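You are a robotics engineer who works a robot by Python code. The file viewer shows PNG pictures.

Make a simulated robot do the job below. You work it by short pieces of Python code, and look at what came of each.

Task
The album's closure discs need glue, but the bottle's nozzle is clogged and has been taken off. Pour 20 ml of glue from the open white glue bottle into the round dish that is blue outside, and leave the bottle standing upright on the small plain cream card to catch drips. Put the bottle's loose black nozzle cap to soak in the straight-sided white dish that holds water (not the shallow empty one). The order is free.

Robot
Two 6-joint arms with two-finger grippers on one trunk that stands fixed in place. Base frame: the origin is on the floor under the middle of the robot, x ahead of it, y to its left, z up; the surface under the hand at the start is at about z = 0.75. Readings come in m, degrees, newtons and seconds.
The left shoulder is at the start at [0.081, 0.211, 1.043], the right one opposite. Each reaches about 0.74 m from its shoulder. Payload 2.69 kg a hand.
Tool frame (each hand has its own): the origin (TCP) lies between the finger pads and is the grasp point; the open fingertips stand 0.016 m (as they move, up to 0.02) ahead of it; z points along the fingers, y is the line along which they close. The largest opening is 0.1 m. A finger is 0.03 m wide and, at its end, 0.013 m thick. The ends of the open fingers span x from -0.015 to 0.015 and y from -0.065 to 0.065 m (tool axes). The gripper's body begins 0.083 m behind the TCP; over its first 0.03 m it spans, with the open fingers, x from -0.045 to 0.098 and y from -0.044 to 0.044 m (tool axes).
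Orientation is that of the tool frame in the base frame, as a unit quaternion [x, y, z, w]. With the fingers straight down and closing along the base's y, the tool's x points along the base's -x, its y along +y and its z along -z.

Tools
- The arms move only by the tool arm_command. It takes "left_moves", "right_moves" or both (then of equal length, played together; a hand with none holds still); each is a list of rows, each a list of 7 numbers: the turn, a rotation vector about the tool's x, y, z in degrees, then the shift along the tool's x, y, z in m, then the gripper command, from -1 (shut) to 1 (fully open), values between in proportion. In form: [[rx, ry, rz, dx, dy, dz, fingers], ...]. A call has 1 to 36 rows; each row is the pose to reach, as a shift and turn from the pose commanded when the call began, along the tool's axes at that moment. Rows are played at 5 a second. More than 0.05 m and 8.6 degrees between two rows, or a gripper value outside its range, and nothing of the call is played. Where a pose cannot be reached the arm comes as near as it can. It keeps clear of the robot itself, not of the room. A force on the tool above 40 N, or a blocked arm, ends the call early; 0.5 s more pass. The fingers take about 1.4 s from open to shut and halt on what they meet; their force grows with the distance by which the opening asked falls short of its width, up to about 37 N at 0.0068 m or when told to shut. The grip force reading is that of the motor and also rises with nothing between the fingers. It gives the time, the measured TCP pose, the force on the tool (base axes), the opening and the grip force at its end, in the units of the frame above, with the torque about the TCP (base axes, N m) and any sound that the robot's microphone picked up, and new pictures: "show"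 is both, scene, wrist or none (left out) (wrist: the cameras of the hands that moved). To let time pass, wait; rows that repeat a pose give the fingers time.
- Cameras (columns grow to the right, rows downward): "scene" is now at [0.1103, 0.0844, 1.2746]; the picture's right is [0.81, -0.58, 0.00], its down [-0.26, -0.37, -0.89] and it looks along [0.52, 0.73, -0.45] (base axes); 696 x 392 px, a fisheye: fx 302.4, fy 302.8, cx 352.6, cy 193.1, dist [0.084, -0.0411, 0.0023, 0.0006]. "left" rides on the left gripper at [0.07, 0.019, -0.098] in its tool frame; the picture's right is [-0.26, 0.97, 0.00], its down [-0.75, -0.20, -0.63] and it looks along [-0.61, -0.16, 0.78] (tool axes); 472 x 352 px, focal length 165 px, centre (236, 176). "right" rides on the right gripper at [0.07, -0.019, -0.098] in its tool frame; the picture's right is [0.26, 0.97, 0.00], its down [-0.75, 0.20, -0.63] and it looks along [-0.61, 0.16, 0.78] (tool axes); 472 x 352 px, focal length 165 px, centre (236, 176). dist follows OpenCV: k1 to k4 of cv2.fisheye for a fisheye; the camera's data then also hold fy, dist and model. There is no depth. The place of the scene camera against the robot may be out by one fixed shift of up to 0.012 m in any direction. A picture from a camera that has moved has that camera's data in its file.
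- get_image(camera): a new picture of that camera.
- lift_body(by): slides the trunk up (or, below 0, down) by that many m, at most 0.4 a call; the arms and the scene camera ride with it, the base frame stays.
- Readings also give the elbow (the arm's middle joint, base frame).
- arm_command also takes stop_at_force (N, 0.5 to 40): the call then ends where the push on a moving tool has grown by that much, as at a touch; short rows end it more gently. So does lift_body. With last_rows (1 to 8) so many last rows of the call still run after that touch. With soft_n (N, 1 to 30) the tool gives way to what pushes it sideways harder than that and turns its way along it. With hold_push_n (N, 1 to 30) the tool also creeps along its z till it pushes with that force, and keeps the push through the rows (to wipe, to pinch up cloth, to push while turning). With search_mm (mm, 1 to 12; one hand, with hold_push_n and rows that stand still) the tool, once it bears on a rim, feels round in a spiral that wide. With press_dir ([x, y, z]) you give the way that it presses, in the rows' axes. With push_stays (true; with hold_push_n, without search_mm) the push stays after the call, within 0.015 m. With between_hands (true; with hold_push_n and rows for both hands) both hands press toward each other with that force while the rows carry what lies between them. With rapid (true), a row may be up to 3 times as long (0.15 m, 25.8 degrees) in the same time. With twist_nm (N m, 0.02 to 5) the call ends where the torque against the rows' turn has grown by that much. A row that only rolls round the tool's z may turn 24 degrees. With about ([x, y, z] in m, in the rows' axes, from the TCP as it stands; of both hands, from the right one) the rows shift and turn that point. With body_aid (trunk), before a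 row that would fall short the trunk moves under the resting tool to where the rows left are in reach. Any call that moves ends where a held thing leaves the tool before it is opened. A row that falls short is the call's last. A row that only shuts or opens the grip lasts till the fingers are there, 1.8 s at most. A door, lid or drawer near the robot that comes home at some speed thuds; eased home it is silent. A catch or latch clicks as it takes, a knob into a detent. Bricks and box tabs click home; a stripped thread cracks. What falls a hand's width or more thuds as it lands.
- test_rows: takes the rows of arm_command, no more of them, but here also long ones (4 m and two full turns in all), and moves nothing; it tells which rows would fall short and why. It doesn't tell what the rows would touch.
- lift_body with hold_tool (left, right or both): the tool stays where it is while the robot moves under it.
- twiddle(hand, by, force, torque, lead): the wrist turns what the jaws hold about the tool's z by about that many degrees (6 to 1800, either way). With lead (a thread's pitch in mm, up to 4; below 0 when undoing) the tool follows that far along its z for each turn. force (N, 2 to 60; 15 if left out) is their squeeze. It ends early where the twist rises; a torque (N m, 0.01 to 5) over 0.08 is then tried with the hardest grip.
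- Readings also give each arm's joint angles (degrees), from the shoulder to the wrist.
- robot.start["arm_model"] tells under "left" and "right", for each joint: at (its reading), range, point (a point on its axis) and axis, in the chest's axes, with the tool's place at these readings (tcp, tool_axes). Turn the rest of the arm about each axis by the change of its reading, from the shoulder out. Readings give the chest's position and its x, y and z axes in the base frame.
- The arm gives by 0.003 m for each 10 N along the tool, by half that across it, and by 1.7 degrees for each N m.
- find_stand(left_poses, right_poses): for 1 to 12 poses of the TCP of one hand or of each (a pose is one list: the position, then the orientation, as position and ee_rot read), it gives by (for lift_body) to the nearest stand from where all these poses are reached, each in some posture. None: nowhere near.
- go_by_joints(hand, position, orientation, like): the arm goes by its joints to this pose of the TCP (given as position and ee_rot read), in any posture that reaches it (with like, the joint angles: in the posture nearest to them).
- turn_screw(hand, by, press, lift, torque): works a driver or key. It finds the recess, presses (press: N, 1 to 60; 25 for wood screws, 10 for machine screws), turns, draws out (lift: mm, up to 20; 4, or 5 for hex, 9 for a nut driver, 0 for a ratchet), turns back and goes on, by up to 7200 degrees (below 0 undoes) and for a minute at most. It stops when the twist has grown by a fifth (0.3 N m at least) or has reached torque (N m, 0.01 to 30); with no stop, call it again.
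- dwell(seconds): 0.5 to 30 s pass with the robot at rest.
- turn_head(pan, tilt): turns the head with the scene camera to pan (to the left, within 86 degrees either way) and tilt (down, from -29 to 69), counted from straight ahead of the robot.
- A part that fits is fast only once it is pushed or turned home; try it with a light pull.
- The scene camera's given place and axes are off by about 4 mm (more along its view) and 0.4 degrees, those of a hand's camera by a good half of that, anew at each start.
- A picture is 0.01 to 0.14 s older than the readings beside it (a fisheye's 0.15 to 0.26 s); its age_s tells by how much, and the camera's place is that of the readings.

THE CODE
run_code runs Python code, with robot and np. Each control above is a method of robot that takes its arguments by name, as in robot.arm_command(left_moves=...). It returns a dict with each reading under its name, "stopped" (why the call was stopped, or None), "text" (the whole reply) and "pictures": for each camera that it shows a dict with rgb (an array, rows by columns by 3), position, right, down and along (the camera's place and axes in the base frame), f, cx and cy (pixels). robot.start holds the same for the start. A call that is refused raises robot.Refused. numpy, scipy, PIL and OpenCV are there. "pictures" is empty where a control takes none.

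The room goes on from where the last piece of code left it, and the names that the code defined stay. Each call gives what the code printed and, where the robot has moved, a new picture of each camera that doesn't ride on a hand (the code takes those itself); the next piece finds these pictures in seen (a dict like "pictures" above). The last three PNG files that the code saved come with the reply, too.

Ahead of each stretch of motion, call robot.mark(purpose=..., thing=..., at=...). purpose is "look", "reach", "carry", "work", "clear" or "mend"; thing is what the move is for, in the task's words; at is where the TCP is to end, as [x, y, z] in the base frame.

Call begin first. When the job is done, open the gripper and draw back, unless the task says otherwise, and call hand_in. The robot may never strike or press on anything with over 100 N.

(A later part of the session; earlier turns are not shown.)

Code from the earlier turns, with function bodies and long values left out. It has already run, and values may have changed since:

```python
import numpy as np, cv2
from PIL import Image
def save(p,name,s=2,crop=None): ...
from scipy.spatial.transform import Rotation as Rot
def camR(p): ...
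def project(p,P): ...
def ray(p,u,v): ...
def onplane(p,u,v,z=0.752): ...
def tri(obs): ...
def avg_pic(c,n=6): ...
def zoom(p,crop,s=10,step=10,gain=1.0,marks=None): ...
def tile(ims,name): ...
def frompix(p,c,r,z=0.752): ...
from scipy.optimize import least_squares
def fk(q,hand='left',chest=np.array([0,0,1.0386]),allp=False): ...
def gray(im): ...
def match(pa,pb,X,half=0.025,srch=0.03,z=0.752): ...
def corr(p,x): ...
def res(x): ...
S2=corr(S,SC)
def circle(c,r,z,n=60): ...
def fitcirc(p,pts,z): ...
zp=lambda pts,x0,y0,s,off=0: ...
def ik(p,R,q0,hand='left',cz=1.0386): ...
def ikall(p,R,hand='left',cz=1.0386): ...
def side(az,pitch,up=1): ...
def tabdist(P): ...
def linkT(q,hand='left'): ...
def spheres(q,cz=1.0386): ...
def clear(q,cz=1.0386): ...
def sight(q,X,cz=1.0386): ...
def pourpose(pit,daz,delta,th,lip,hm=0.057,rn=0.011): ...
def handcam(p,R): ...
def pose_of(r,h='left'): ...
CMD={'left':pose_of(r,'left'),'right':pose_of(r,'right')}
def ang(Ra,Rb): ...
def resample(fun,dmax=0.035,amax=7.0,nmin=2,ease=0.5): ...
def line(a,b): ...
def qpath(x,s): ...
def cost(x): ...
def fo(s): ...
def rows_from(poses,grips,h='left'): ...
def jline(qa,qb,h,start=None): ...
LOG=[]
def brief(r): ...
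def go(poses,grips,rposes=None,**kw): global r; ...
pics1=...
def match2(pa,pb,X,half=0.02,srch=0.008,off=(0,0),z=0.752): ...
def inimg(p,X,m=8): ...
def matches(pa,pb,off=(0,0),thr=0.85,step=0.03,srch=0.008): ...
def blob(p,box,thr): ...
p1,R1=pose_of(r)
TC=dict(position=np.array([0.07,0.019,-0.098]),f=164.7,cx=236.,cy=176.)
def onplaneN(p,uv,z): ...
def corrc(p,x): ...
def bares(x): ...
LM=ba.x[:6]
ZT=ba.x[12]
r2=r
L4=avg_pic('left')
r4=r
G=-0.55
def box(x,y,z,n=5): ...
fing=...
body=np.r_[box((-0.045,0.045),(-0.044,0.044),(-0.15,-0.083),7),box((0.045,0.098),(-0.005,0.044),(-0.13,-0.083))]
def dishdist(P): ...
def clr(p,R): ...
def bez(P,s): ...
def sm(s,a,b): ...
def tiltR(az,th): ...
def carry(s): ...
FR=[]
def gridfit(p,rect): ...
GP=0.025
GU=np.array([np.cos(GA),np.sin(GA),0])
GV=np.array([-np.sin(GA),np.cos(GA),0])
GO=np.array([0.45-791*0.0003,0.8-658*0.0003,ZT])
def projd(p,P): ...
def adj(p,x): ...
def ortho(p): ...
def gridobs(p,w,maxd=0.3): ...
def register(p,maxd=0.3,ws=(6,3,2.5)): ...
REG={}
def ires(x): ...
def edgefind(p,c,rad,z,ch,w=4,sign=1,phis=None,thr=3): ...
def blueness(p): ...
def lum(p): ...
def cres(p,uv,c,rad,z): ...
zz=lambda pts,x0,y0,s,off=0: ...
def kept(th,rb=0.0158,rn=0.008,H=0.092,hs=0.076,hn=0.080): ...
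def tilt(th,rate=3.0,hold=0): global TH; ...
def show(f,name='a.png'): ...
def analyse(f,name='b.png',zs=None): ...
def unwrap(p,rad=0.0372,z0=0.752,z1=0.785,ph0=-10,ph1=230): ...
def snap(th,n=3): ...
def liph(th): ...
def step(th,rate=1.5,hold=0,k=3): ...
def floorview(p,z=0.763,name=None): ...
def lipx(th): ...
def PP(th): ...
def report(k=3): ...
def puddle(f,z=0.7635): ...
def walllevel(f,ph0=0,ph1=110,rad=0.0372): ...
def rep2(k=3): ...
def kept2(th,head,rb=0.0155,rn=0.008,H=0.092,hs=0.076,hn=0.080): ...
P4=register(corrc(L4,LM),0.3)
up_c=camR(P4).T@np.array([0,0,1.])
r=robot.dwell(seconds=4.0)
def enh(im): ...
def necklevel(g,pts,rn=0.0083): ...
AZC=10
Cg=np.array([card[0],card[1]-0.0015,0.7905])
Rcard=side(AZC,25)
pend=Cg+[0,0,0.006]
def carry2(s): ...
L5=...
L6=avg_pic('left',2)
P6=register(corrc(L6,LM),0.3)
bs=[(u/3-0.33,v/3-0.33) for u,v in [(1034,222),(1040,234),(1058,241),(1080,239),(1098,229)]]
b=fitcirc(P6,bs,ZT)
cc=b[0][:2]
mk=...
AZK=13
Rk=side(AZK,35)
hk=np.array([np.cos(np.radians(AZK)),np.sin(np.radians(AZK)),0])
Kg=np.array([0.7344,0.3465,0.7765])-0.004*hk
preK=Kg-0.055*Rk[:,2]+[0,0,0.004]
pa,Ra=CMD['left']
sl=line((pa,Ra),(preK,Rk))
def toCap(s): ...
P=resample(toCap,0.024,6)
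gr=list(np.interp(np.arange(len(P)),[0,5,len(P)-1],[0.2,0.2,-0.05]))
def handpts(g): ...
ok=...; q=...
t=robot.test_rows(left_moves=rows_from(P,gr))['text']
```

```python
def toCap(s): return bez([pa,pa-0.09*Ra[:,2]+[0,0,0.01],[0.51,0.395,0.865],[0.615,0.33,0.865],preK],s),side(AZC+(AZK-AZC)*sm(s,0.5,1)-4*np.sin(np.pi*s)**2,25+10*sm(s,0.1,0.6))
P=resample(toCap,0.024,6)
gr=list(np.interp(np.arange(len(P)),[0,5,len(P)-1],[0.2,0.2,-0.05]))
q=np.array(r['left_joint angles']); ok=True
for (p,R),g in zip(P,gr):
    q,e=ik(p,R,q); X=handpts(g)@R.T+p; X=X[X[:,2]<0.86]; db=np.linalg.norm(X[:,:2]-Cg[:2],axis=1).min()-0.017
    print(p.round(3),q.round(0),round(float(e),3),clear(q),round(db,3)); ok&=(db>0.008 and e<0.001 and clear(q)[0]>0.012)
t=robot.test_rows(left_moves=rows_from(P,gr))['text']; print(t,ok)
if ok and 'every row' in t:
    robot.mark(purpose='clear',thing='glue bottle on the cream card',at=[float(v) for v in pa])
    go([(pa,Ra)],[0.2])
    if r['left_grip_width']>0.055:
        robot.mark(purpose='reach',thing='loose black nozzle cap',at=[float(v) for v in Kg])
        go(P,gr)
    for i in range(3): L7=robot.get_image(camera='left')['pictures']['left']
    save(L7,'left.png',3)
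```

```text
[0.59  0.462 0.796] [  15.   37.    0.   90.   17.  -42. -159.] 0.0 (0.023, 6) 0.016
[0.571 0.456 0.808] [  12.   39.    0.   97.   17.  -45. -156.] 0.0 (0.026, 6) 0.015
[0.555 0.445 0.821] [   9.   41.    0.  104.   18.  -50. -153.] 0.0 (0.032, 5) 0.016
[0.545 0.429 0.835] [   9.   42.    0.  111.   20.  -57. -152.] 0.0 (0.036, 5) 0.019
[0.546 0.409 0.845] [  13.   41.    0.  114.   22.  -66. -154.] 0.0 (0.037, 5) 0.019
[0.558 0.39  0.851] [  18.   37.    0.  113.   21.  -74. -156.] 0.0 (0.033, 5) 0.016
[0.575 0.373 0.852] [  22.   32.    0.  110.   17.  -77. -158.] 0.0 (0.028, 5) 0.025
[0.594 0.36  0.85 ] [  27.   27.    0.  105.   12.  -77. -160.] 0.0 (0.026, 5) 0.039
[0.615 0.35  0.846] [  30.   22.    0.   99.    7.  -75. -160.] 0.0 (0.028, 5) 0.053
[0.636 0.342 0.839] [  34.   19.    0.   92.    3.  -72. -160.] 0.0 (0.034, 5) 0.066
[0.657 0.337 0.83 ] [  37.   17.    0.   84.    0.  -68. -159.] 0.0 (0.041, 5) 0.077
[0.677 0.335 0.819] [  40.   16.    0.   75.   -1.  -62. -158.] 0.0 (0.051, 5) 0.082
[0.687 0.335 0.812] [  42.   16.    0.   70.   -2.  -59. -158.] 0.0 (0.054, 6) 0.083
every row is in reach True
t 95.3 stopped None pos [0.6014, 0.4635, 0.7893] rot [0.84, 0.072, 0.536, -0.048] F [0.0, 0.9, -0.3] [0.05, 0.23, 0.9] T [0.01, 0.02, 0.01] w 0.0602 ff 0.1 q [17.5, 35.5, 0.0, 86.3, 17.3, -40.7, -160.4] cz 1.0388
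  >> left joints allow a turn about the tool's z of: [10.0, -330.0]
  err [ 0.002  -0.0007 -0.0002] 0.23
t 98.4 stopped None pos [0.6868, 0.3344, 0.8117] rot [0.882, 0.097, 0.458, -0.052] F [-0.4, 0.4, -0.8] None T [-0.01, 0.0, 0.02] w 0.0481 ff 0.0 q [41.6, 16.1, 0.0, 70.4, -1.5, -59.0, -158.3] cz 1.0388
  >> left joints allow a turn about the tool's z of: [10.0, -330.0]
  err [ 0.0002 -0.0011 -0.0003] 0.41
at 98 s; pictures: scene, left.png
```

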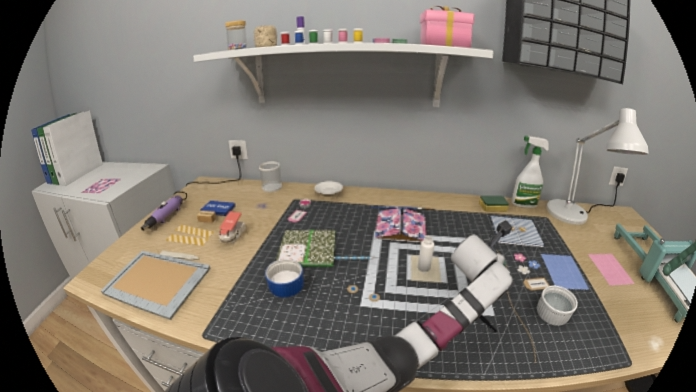

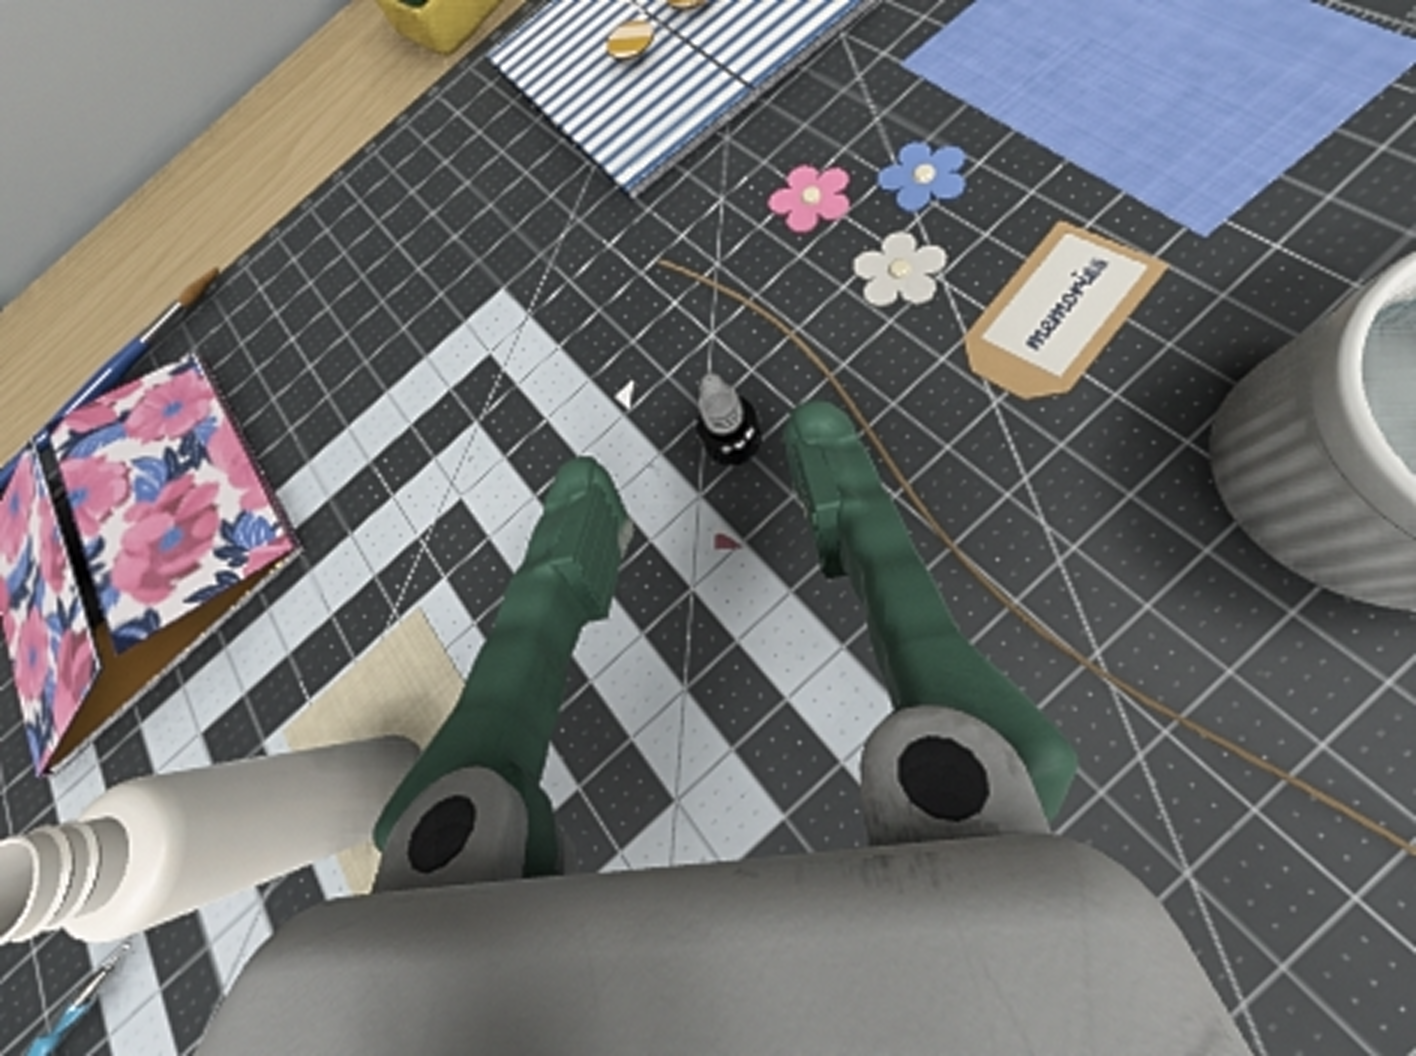

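```python
GPTS=[];GDIR=[]
for i in range(-8,20):
    for j in range(-33,5):
        for t in (0.25,0.5,0.75):
            GPTS+= [GO+GP*((i+t)*GU+j*GV),GO+GP*(i*GU+(j+t)*GV)]; GDIR+=[GU,GV]
GPTS=np.array(GPTS);GDIR=np.array(GDIR); k=((GPTS-GO)@GV<2.6*GP)&(GPTS[:,0]+GPTS[:,1]>0.64); GPTS,GDIR=GPTS[k],GDIR[k]
L7=robot.get_image(camera='left')['pictures']['left']; r7=r
P6=register(P6,0.3,(3,2.5)); print(P6['res'])
HE=[(REG['L1'],(p1,R1)),(REG['L2'],pose_of(r2)),(P4,pose_of(r4)),(P6,pose_of(LOG[-3]))]+[(FR[i]['P'],pose_of(FR[i]['r'])) for i in (0,1,2,8,21)]
def predcam(x,pose):
    p,R=pose; W=Rot.from_rotvec([0,0,x[9]]).as_matrix(); o=np.array([0.45,0.55,0])
    return W@(p+R@(TC['position']+x[:3])-o)+o+x[6:9], W@R@Rot.from_matrix(camR(TC)).as_matrix()@Rot.from_rotvec(x[3:6]).as_matrix()
def heres(x):
    out=[]
    for c,pose in HE:
        pp,CC=predcam(x,pose); out+=[(pp-c['position'])/0.001,Rot.from_matrix(CC.T@camR(c)).as_rotvec()/0.003]
    return np.concatenate(out+[x[:3]/0.003])
he=least_squares(heres,np.zeros(10),x_scale=0.003); print(he.x.round(4),np.abs(he.fun).max().round(1))
def camfrom(pic,pose):
    c=corrc(pic,np.zeros(6)); pp,CC=predcam(he.x,pose); c['position']=pp; c['right'],c['down'],c['along']=CC.T; return c
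c=camfrom(L7,pose_of(r7)); P7=register(c,0.3,(4,3,2.5)); print(P7['res'],(P7['position']-c['position']).round(4),ang(camR(c),camR(P7)))
HE.append((P7,pose_of(r7))); he=least_squares(heres,he.x,x_scale=0.003); print(he.x.round(4),np.abs(he.fun).max().round(1))
def m2r(X):
    x=he.x; o=np.array([0.45,0.55,0]); return Rot.from_rotvec([0,0,-x[9]]).as_matrix()@(np.array(X)-o-x[6:9])+o
p4,R4=pose_of(r4); print('held bottle in tool frame',(R4.T@(m2r([0.4523,0.5736,0.79])-p4)).round(4),'mat z',m2r([0.7,0.3,ZT])[2].round(4))
tp,e=tri([(P6,1124/3-0.33,86/3-0.33),(P7,712/3-0.33,381/3-0.33)]); print('tip',tp.round(4),e,m2r(tp).round(4),m2r([0.7344,0.3485,ZT]).round(4))
wb=fitcirc(P7,[(u/3-0.33,v/3-0.33) for u,v in [(1236,383),(1215,420),(1211,465),(1228,515),(1275,562),(1340,595),(1400,610)]],ZT+0.002); print('white base',wb,m2r(np.r_[wb[0][:2],ZT]).round(4))
for z in(0.795,0.80,0.805): print(z,fitcirc(P7,[(u/3-0.33,v/3-0.33) for u,v in [(1414,252),(1375,283),(1345,330),(1337,380),(1350,440),(1385,495),(1414,522)]],z))
mk=np.concatenate([project(P7,circle([0.7344,0.3485],rr,z,30)) for rr,z in((0.0108,ZT),(0.0108,ZT+0.015),(0.002,ZT+0.042))])
tile([zoom(P7,(220,115,265,165),14,gain=1.8,marks=mk),zoom(P7,(175,145,220,215),10)],'a.png')
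wl=zz([(232,240),(290,220),(360,217),(430,232),(500,270),(555,330),(585,390)],525,275,12)
for z in (0.775,0.78,0.785): print('water',z,fitcirc(S2,wl,z))
```

```text
(235, 0.078)
[ 0.0014  0.0002 -0.003   0.     -0.0006 -0.0047  0.0029  0.0047 -0.0028  0.0076] 3.4
(351, 0.096) [-0.0028  0.0028  0.0003] 0.160059282353892
[ 0.0014  0.0002 -0.0044  0.0002 -0.0006 -0.0049  0.0033  0.0059 -0.0034  0.0077] 3.5
held bottle in tool frame [ 0.0001 -0.0015 -0.0059] mat z 0.7546
tip [0.7333 0.3488 0.7932] [array([0.2, 0.2]), array([-0.2, -0.2])] [0.7284 0.3408 0.7966] [0.7295 0.3405 0.7546]
white base (array([0.7195, 0.1565, 0.0418]), np.float64(0.0004)) [0.7131 0.1486 0.7546]
0.795 (array([0.7167, 0.1493, 0.0503]), np.float64(0.0002))
0.8 (array([0.7142, 0.1556, 0.0484]), np.float64(0.0002))
0.805 (array([0.7117, 0.1619, 0.0465]), np.float64(0.0002))
water 0.775 (array([0.7223, 0.1383, 0.0418]), np.float64(0.0008))
water 0.78 (array([0.7161, 0.1377, 0.0414]), np.float64(0.0008))
water 0.785 (array([0.7098, 0.1372, 0.041 ]), np.float64(0.0008))
at 101 s; pictures: a.png
```

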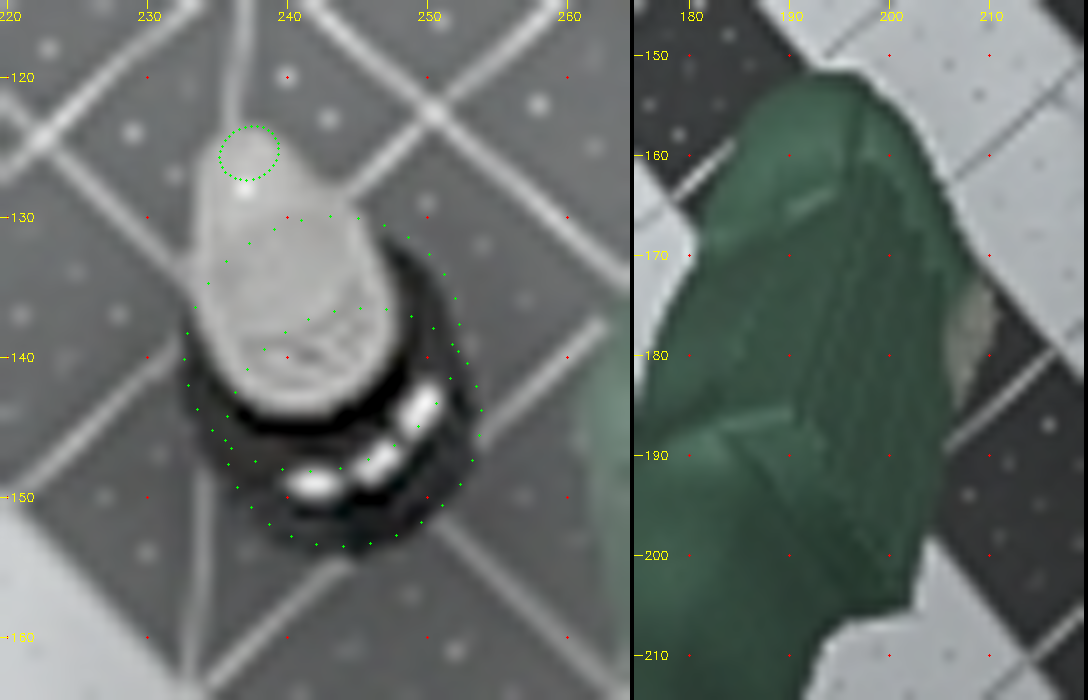

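```python
MP=np.array([0.071,0.0217,-0.0995]); MR=Rot.from_matrix(camR(TC)).as_matrix()@Rot.from_rotvec(he.x[3:6]).as_matrix()
def m2cmd(X,c,pose): p,R=pose; return p+R@(MP+MR@camR(c).T@(np.array(X)-c['position']))
capc=m2cmd([0.7342,0.3485,ZT],P7,CMD['left']); WD=m2cmd([0.7195,0.1565,ZT],P7,CMD['left']); print(capc.round(4),WD.round(4), m2cmd([0.7342,0.3485,ZT],P7,pose_of(r7)).round(4))
Kg=capc+[0,0,0.0245]-0.003*hk
robot.mark(purpose='reach',thing='loose black nozzle cap',at=[float(v) for v in Kg])
pa,Ra=CMD['left']
P=[(pa+(Kg-pa)*s,Rk) for s in (0.17,0.42,0.66,0.84,0.95,1.0)]
go(P,list(np.linspace(-0.05,-0.25,6)))
for i in range(3): L8=robot.get_image(camera='left')['pictures']['left']
P8=register(camfrom(L8,pose_of(r)),0.3,(5,3,2.5)); print(P8['res'],'cap base in tool',(Rk.T@(m2cmd([0.7342,0.3485,ZT+0.01],P8,CMD['left'])-Kg)).round(4),'height',(Kg-m2cmd([0.7342,0.3485,ZT],P8,CMD['left'])).round(4))
tile([zoom(L8,(170,110,310,230),7,gain=1.5)],'a.png')
```

```text
[0.7341 0.3387 0.7526] [0.7188 0.1467 0.7531] [0.7342 0.3375 0.7522]
t 103.2 stopped None pos [0.7328, 0.3358, 0.7776] rot [0.882, 0.097, 0.458, -0.051] F [0.5, 0.2, 0.5] None T [-0.02, 0.0, -0.01] w 0.0366 ff 0.1 q [52.8, 15.4, 0.0, 39.4, -3.2, -39.3, -156.4] cz 1.0388
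  >> left joints allow a turn about the tool's z of: [10.0, -320.0]
  err [ 0.0016 -0.0022  0.0005] 0.43
(421, 0.099) cap base in tool [-0.0111 -0.0009  0.0117] height [-0.003  -0.0016  0.0258]
at 103 s; pictures: scene, a.png
```

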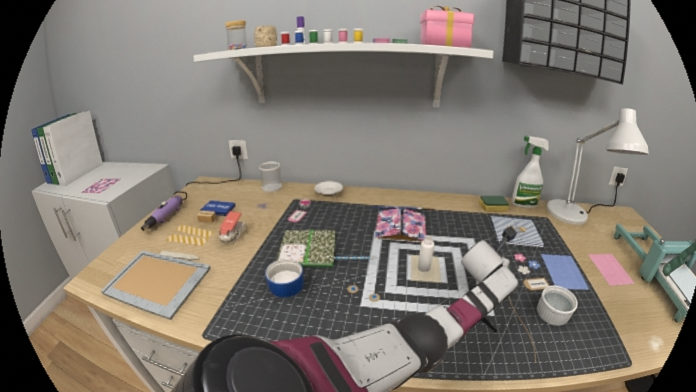

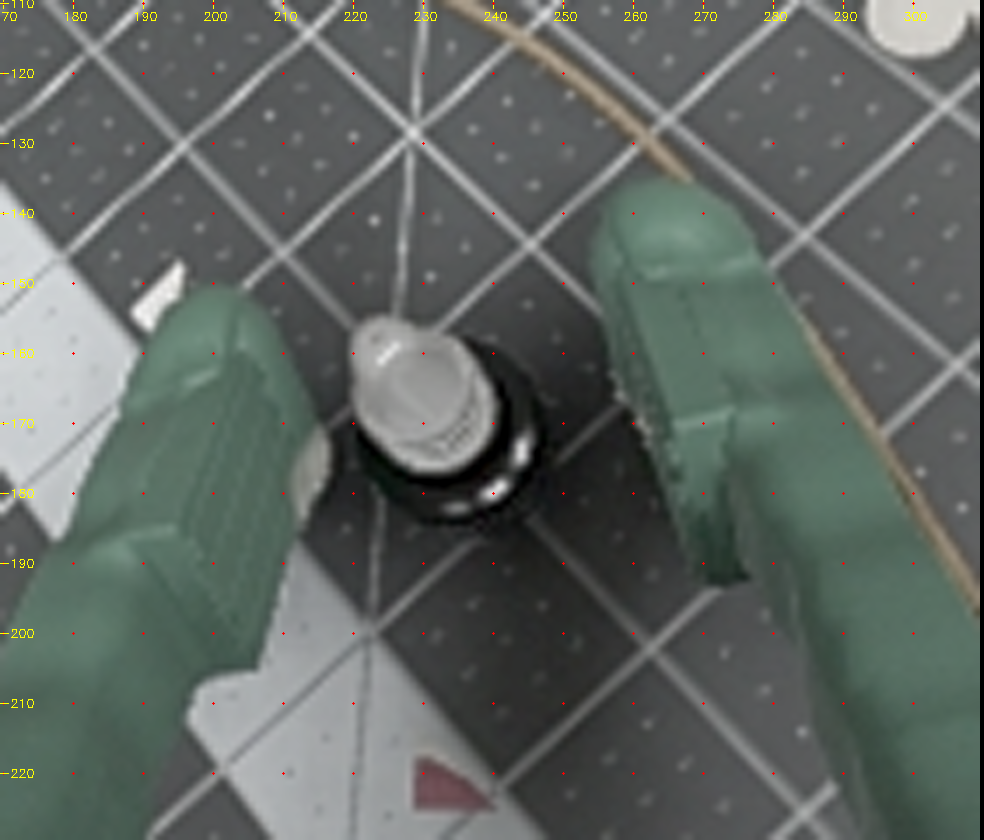

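```python
TM=dict(position=MP,f=164.7,cx=235.5,cy=175.5); TM['right'],TM['down'],TM['along']=MR.T
for yy in (-0.0195,-0.021):
    print(yy)
    for u,v in zp([(175,530),(222,375),(240,292),(268,320),(295,378),(315,425),(300,530),(265,610),(257,667)],170,110,7):
        d=ray(TM,u,v); X=MP+d*(yy-MP[1])/d[1]; W=Rk@X; print('  tool x,z',X[[0,2]].round(4),' ahead of cap axis %.4f height %.4f'%(W@hk-0.0033,W[2]+0.0258))
```

```text
-0.0195
  tool x,z [ 0.0129 -0.0262]  ahead of cap axis -0.0174 height 0.0513
  tool x,z [ 0.0126 -0.0024]  ahead of cap axis 0.0020 height 0.0375
  tool x,z [0.0137 0.0123]  ahead of cap axis 0.0146 height 0.0299
  tool x,z [0.0068 0.0172]  ahead of cap axis 0.0146 height 0.0215
  tool x,z [-0.0023  0.0178]  ahead of cap axis 0.0100 height 0.0137
  tool x,z [-0.0097  0.0177]  ahead of cap axis 0.0056 height 0.0077
  tool x,z [-0.0104 -0.0014]  ahead of cap axis -0.0105 height 0.0181
  tool x,z [-0.0057 -0.0184]  ahead of cap axis -0.0217 height 0.0317
  tool x,z [-0.0062 -0.0255]  ahead of cap axis -0.0278 height 0.0354
-0.021
  tool x,z [ 0.0107 -0.0235]  ahead of cap axis -0.0164 height 0.0481
  tool x,z [0.0104 0.0011]  ahead of cap axis 0.0036 height 0.0337
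  tool x,z [0.0116 0.0164]  ahead of cap axis 0.0168 height 0.0259
  tool x,z [0.0044 0.0214]  ahead of cap axis 0.0168 height 0.0172
  tool x,z [-0.005   0.0221]  ahead of cap axis 0.0119 height 0.0091
  tool x,z [-0.0127  0.0219]  ahead of cap axis 0.0074 height 0.0029
  tool x,z [-0.0134  0.0021]  ahead of cap axis -0.0092 height 0.0136
  tool x,z [-0.0085 -0.0155]  ahead of cap axis -0.0209 height 0.0278
  tool x,z [-0.009  -0.0228]  ahead of cap axis -0.0272 height 0.0315
at 103 s; pictures: none, as the robot has not moved
```

```python
Kg2=Kg-0.002*hk-[0,0,0.002]-0.0007*Rk[:,1]; GK=-0.74
go([(Kg2,Rk)]*3,[-0.4,GK,GK])
L9=robot.get_image(camera='left')['pictures']['left']
tile([zoom(L9,(170,110,310,230),7,gain=1.5)],'a.png')
```

```text
t 105.1 stopped None pos [0.7294, 0.3365, 0.7752] rot [0.882, 0.097, 0.458, -0.051] F [-0.1, -0.3, 0.5] [-0.06, -0.13, 0.11] T [-0.01, -0.02, 0.0] w 0.0256 ff 37.1 q [52.0, 15.3, 0.0, 40.3, -3.2, -39.5, -156.4] cz 1.0388
  >> left joints allow a turn about the tool's z of: [10.0, -320.0]
  err [ 0.0003 -0.0017  0.0001] 0.43
at 105 s; pictures: scene, a.png
```

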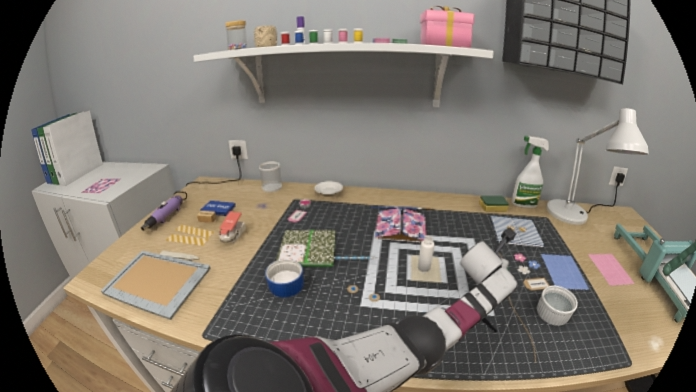

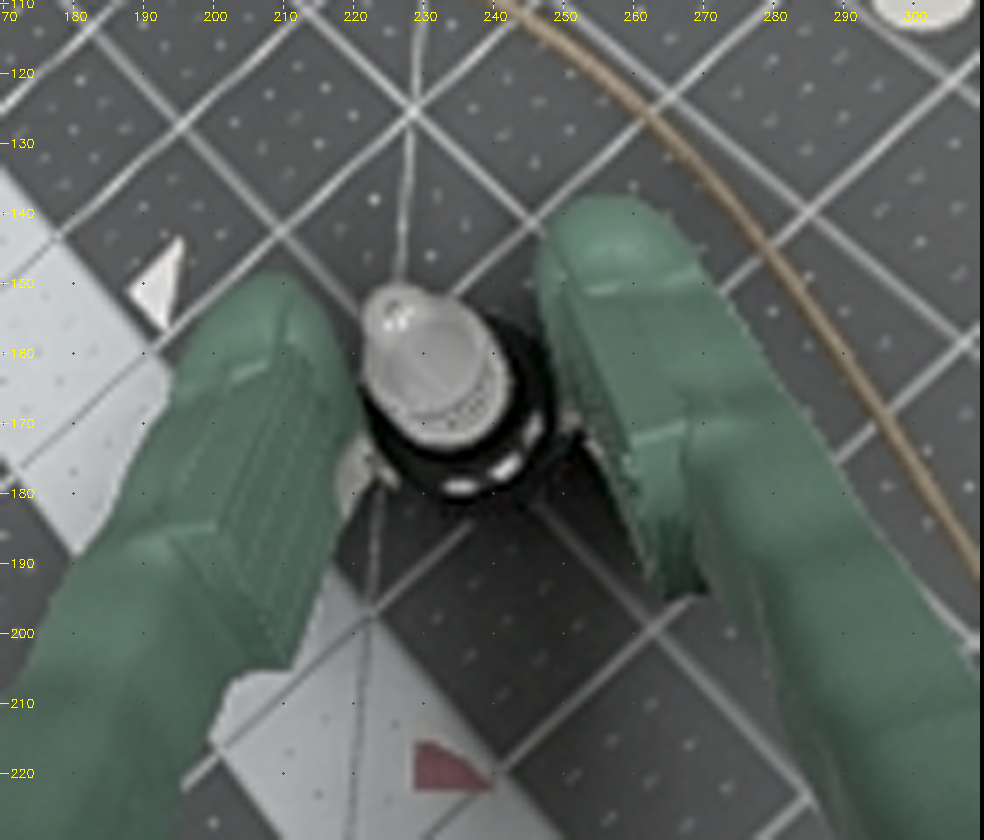

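```python
capT=Rk.T@(0.0053*hk-np.array([0,0,0.0238]))
Rw=side(3,48); GK=-0.60
def overdish(zb): return np.array([WD[0]-0.006,WD[1],zb])-Rw@capT
pa,Ra=CMD['left']; pb=overdish(0.822); sl=line((pa,Ra),(pb,Rw))
def toDish(s): return bez([pa,pa+[0,0,0.07],pb+[0,0.09,0.03],pb+[0,0,0.02],pb],s),sl(sm(s,0.15,0.9))[1]
P=resample(toDish,0.024,6); q=np.array(r['left_joint angles'])
for p,R in P:
    q,e=ik(p,R,q); c=p+R@capT; print(p.round(3),q.round(0),round(float(e),3),clear(q),'cap z',c[2].round(3),'to dish',np.linalg.norm(c[:2]-WD[:2]).round(3))
t=robot.test_rows(left_moves=rows_from(P+[(overdish(0.785),Rw)],GK))['text']; print(t)
if 'every row' in t:
    robot.mark(purpose='carry',thing='black nozzle cap, into the straight-sided white dish of water',at=[float(v) for v in overdish(0.785)])
    go(P,-0.74)
    for i in range(3): L10=robot.get_image(camera='left')['pictures']['left']
    save(L10,'left.png',3)
```

```text
[0.729 0.337 0.787] [  52.   16.    0.   43.   -3.  -42. -156.] 0.0 (0.049, 13) cap z 0.763 to dish 0.192
[0.728 0.328 0.809] [  51.   15.    0.   50.   -3.  -48. -157.] 0.0 (0.071, 13) cap z 0.785 to dish 0.183
[0.725 0.312 0.827] [  52.   14.    0.   54.   -4.  -53. -157.] 0.0 (0.086, 6) cap z 0.803 to dish 0.167
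[0.723 0.293 0.84 ] [  53.   13.    0.   58.   -4.  -58. -157.] 0.0 (0.092, 6) cap z 0.816 to dish 0.147
[0.721 0.271 0.849] [  54.   11.    0.   59.   -4.  -63. -158.] 0.0 (0.098, 6) cap z 0.825 to dish 0.125
[0.719 0.248 0.856] [  56.    9.    0.   60.   -4.  -67. -159.] 0.0 (0.106, 6) cap z 0.832 to dish 0.102
[0.717 0.225 0.86 ] [  58.    7.    0.   60.   -4.  -70. -159.] 0.0 (0.113, 5) cap z 0.836 to dish 0.078
[0.715 0.201 0.862] [  60.    5.    0.   58.   -4.  -72. -160.] 0.0 (0.12, 5) cap z 0.838 to dish 0.054
[0.714 0.177 0.861] [  62.    3.    0.   56.   -4.  -73. -160.] 0.0 (0.127, 6) cap z 0.837 to dish 0.031
[0.713 0.154 0.855] [  63.    1.    0.   53.   -5.  -73. -159.] 0.0 (0.131, 6) cap z 0.831 to dish 0.009
[0.713 0.147 0.846] [  63.   -0.    0.   51.   -6.  -71. -158.] 0.0 (0.127, 13) cap z 0.822 to dish 0.006
every row is in reach
t 107.9 stopped None pos [0.7135, 0.1448, 0.847] rot [0.934, 0.022, 0.357, -0.008] F [-0.7, 0.2, 0.5] None T [-0.06, -0.01, -0.01] w 0.0256 ff 37.5 q [63.4, -0.2, 0.0, 50.9, -5.7, -71.3, -158.6] cz 1.0388
  >> left joints allow a turn about the tool's z of: [10.0, -330.0]
  err [ 0.0005 -0.0019  0.0006] 0.36
at 108 s; pictures: scene, left.png
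```

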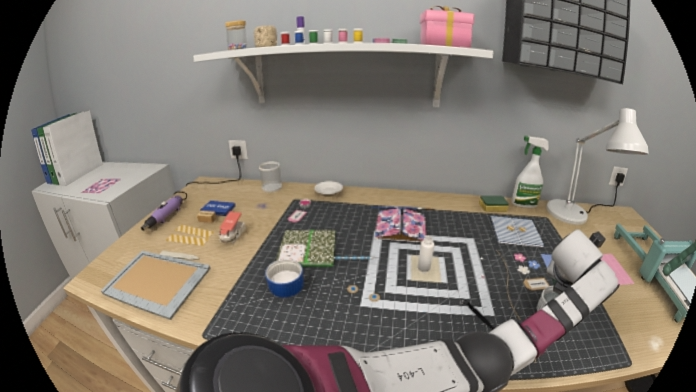

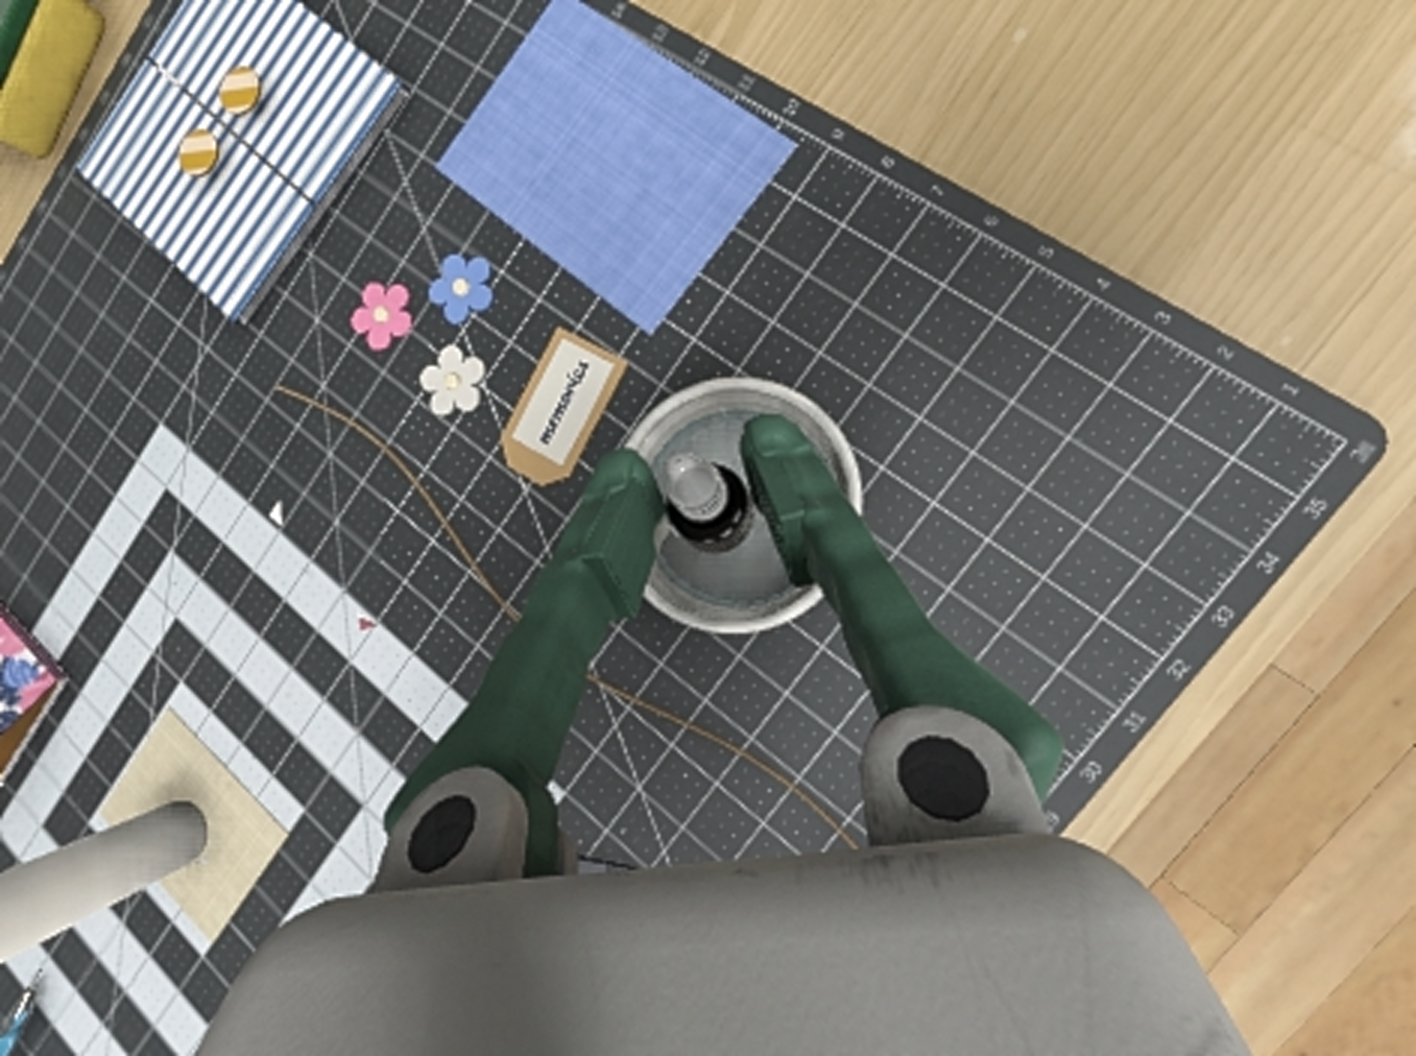

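```python
L10=robot.get_image(camera='left')['pictures']['left']
c=camfrom(L10,pose_of(r)); P10=register(c,0.3,(5,3,2.5)); print(P10['res'],(P10['position']-c['position']).round(4))
rw_=np.array([(u/3-0.33,v/3-0.33) for u,v in [(628,440),(660,402),(700,382),(745,377),(795,390),(835,422),(858,468),(862,505),(820,600),(780,625),(735,633),(690,625),(655,606)]])
r7_=np.array([(u/3-0.33,v/3-0.33) for u,v in [(1414,252),(1375,283),(1345,330),(1337,380),(1350,440),(1385,495),(1414,522)]])
s=least_squares(lambda x:np.r_[cres(P10,rw_,x[:2],x[2],x[3]),cres(P7,r7_,x[:2],x[2],x[3])],[0.718,0.156,0.045,0.8],x_scale=0.001); print(s.x.round(4),np.abs(s.fun).max())
WR=m2cmd([s.x[0],s.x[1],s.x[3]],P10,CMD['left']); print('rim centre',WR.round(4),WD.round(4))
tile([zoom(L10,(195,115,300,220),9,gain=1.4)],'a.png')
```

```text
(432, 0.007) [-0.0016  0.0035 -0.0023]
[0.7197 0.1548 0.0447 0.794 ] 2.5343170263200507
rim centre [0.7171 0.1438 0.7964] [0.7188 0.1467 0.7531]
at 108 s; pictures: a.png
```

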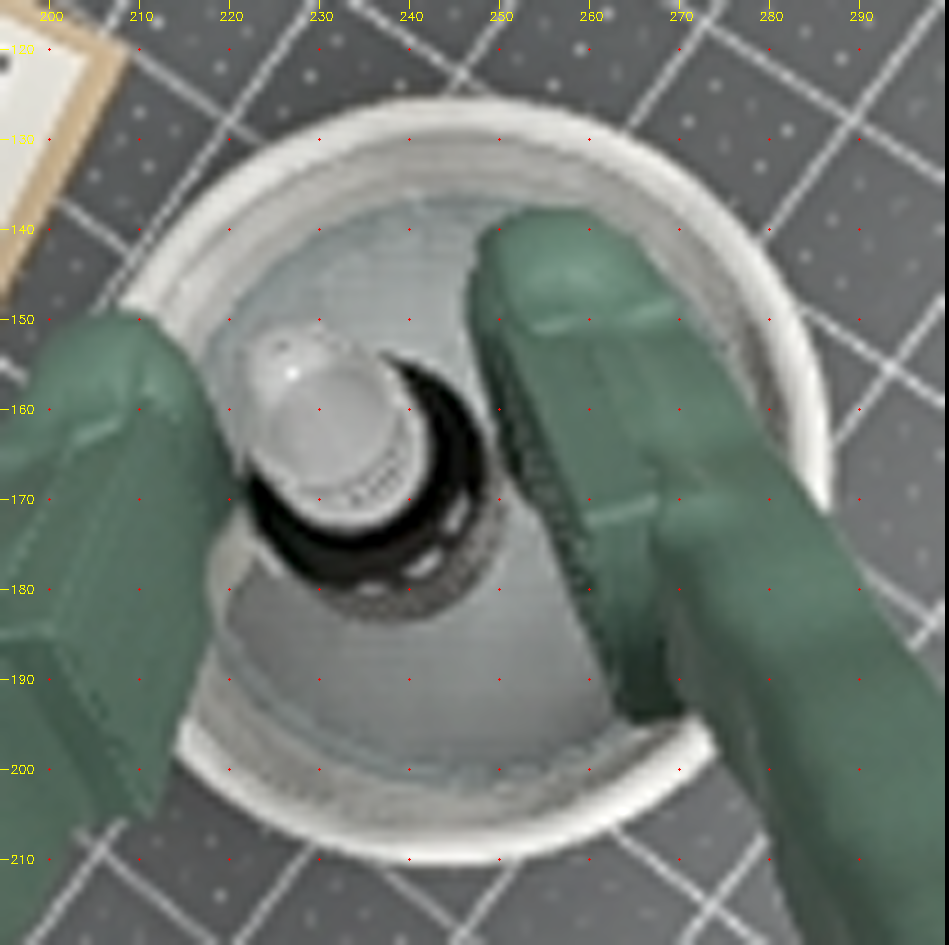

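```python
Rw2=side(3,52); pc=np.array([0.7175-0.005,0.145,0.782])-Rw2@capT; print(pc,ik(pc,Rw2,r['left_joint angles']))
sl=line(CMD['left'],(pc,Rw2))
go([sl(s) for s in (0.15,0.4,0.65,0.87,1.0)],-0.74)
if r['stopped'] is None and np.linalg.norm(r['left_contact_force'])<3:
    robot.mark(purpose='clear',thing='black nozzle cap in the water dish',at=[float(v) for v in pc])
    go([(pc,Rw2)],-0.33)
for i in range(3): L11=robot.get_image(camera='left')['pictures']['left']
tile([zoom(L11,(170,100,310,235),7,gain=1.4)],'a.png')
```

```text
[0.71438744 0.14509892 0.80630962] (array([  65.05343763,   -0.27819524,    0.        ,   39.57561482,   -4.47860618,  -65.30844945, -157.43982308]), np.float64(2.967049716726166e-12))
t 109.2 stopped None pos [0.7162, 0.1435, 0.808] rot [0.945, 0.024, 0.326, -0.009] F [0.5, -0.1, 0.1] None T [0.0, 0.03, 0.01] w 0.0256 ff 36.5 q [65.3, -0.5, 0.0, 39.3, -4.7, -65.2, -157.3] cz 1.0388
  >> left joints allow a turn about the tool's z of: [10.0, -330.0]
  err [ 0.0018 -0.0016  0.0017] 0.12
t 110.2 stopped None pos [0.7163, 0.1434, 0.8079] rot [0.945, 0.024, 0.326, -0.009] F [-0.4, 0.6, -0.2] [-0.05, -0.1, 0.32] T [0.01, -0.02, -0.02] w 0.0332 ff 0.1 q [65.4, -0.5, 0.0, 39.2, -4.7, -65.2, -157.3] cz 1.0388
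  >> left joints allow a turn about the tool's z of: [10.0, -330.0]
  err [ 0.0019 -0.0017  0.0016] 0.12
at 110 s; pictures: scene, a.png
```

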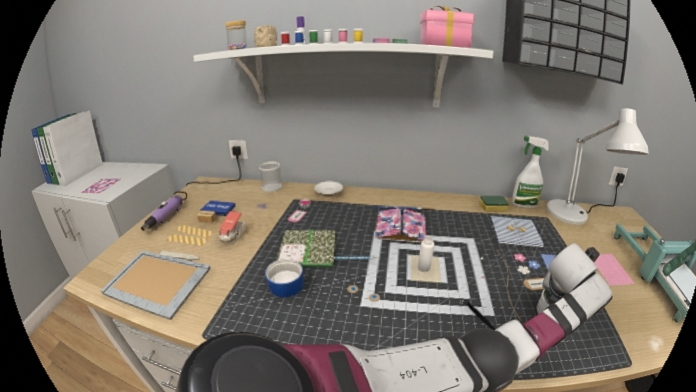

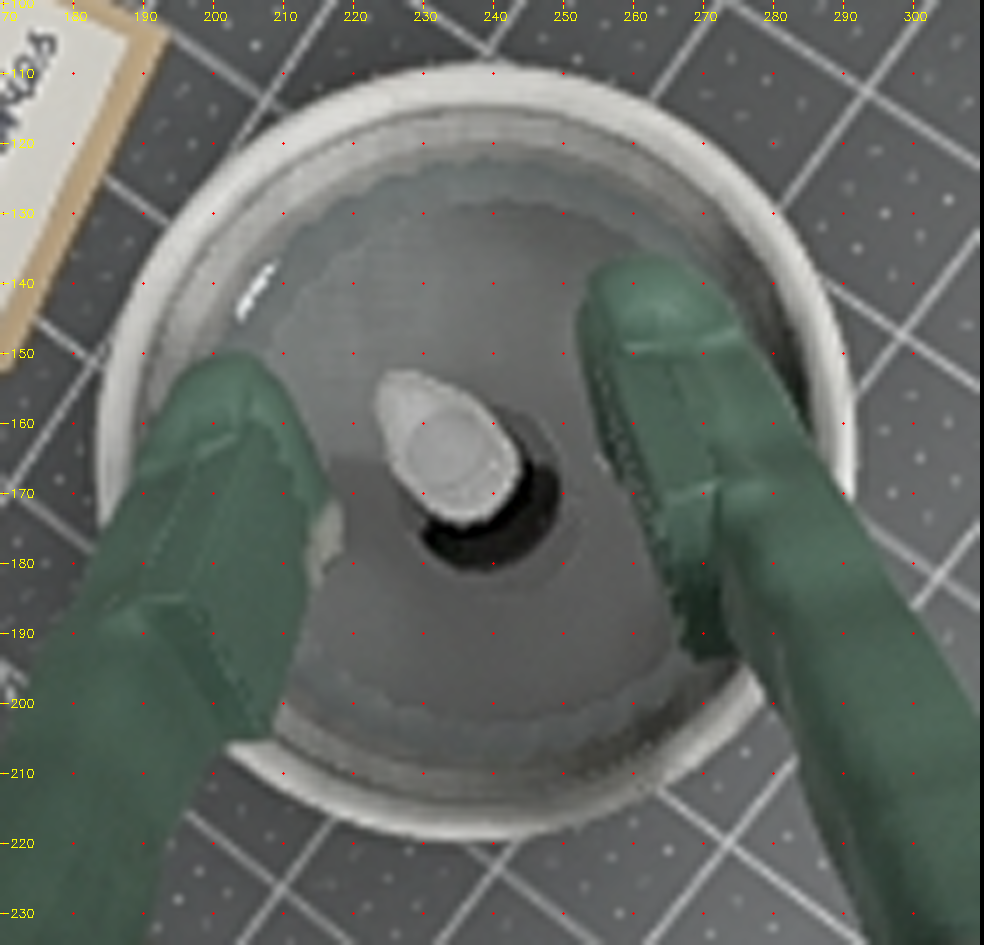

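```python
L12=robot.get_image(camera='left')['pictures']['left']
pa,Ra=CMD['left']; pe=np.array([0.63,0.24,0.92]); Re=side(5,48); sl=line((pa,Ra),(pe,Re))
def back(s): return bez([pa,pa+[-0.01,0,0.07],pe],s),sl(s)[1]
P=resample(back,0.026,6); gr=[float(np.interp(p[2],[0.84,0.915],[-0.33,1])) for p,R in P]
t=robot.test_rows(left_moves=rows_from(P,gr))['text']; print(t,np.round(gr,2))
if 'every row' in t:
    robot.mark(purpose='clear',thing='black nozzle cap in the water dish',at=[float(v) for v in pe])
    go(P,gr)
L13=avg_pic('left',1); save(L13,'left.png',3); tile([zoom(L12,(170,100,310,235),6,gain=1.4)],'a.png')
```

```text
every row is in reach [-0.33 -0.29  0.07  0.37  0.62  0.83  1.    1.  ]
t 113.1 stopped None pos [0.6298, 0.2397, 0.9205] rot [0.934, 0.039, 0.356, -0.015] F [0.2, -0.1, -0.1] None T [0.01, -0.02, 0.01] w 0.0999 ff 0.1 q [53.0, 11.4, 0.0, 92.3, 4.0, -102.8, -163.0] cz 1.0388
  >> left joints allow a turn about the tool's z of: [10.0, -330.0]
  err [-0.0002 -0.0003  0.0005] 0.34
at 113 s; pictures: scene, left.png, a.png
```

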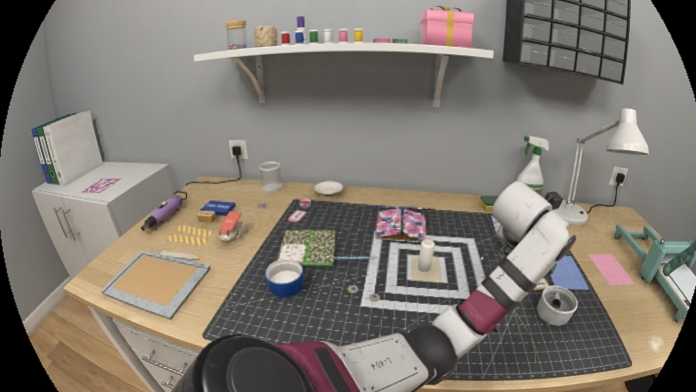

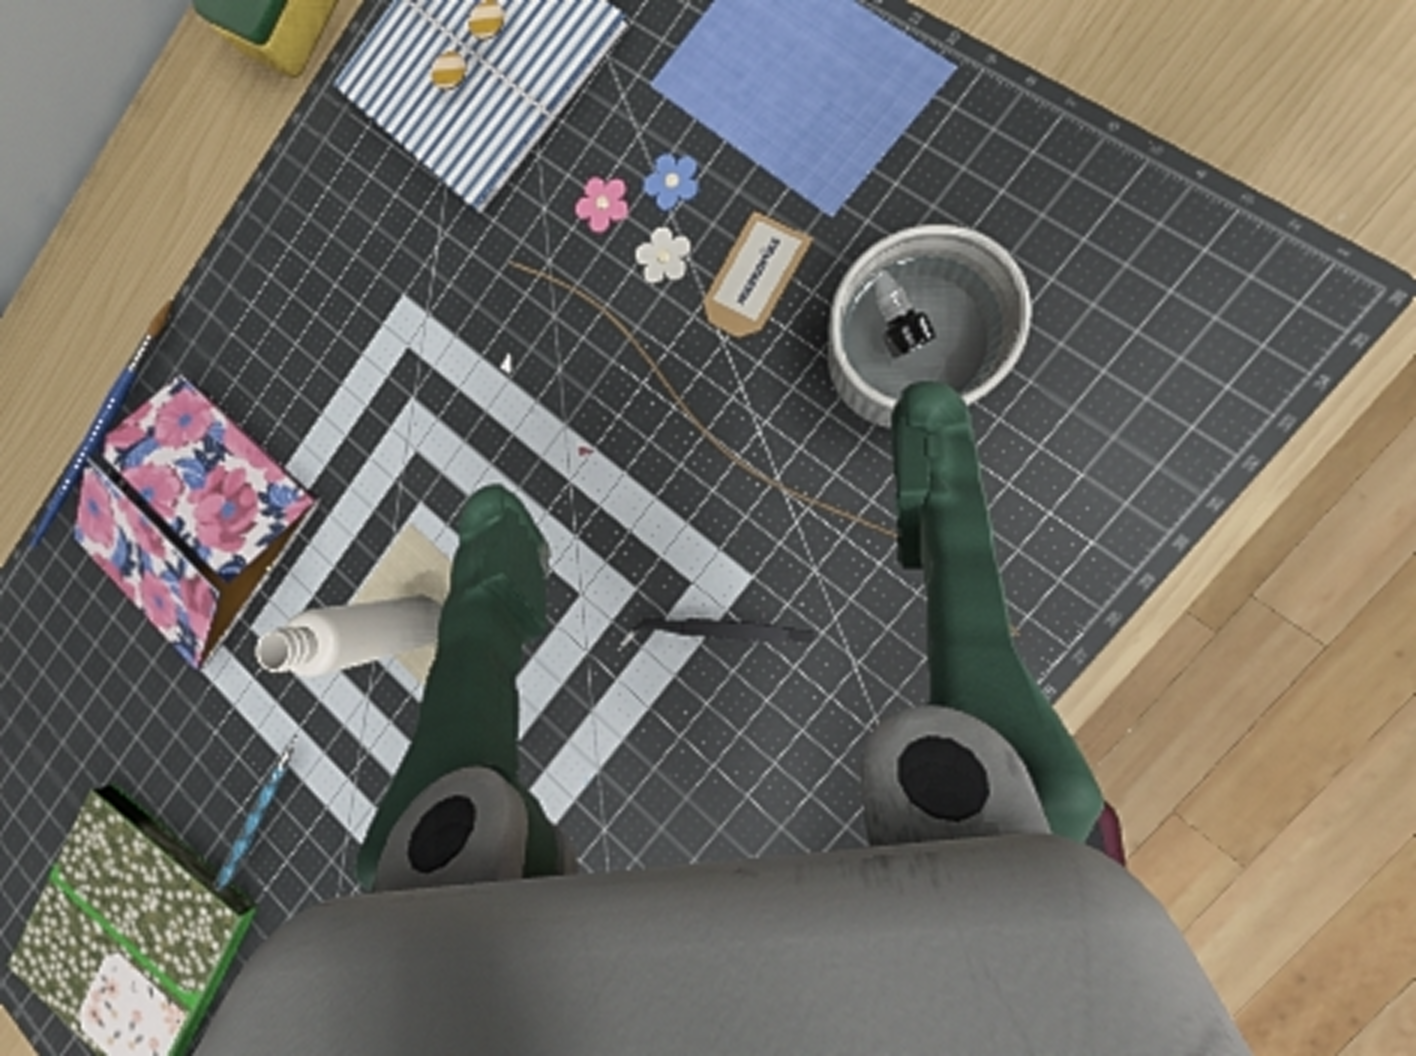

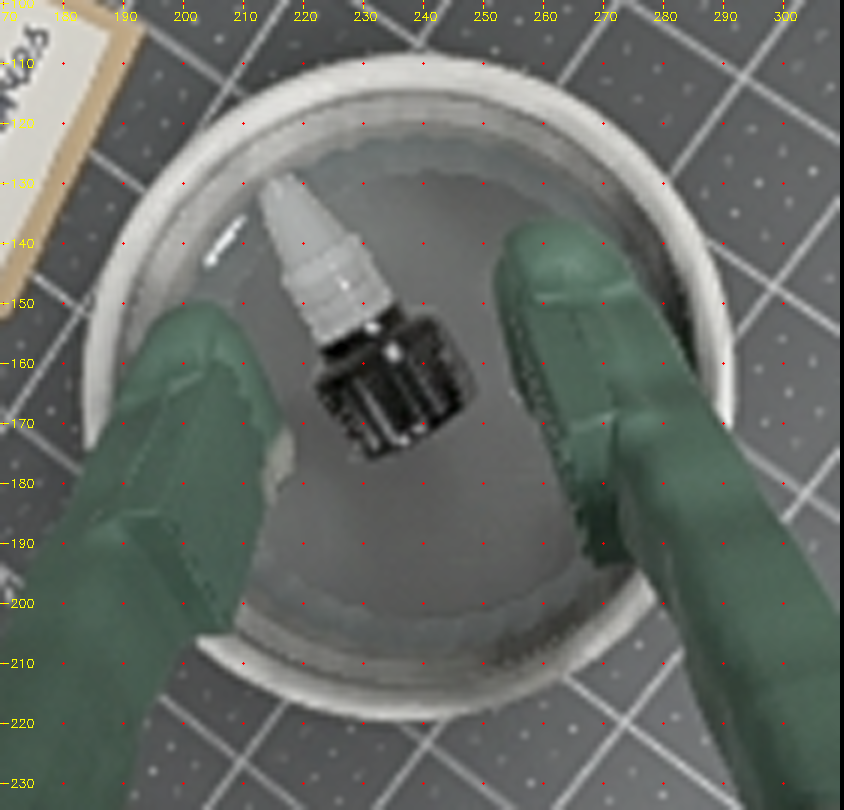

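```python
Sf=avg_pic('scene',4)
Image.fromarray(np.concatenate([zoom(x,(240,195,600,345),4,50) for x in (pics1['scene'],Sf)],0)).save('a.png')
```

```text
at 113 s; pictures: a.png
```

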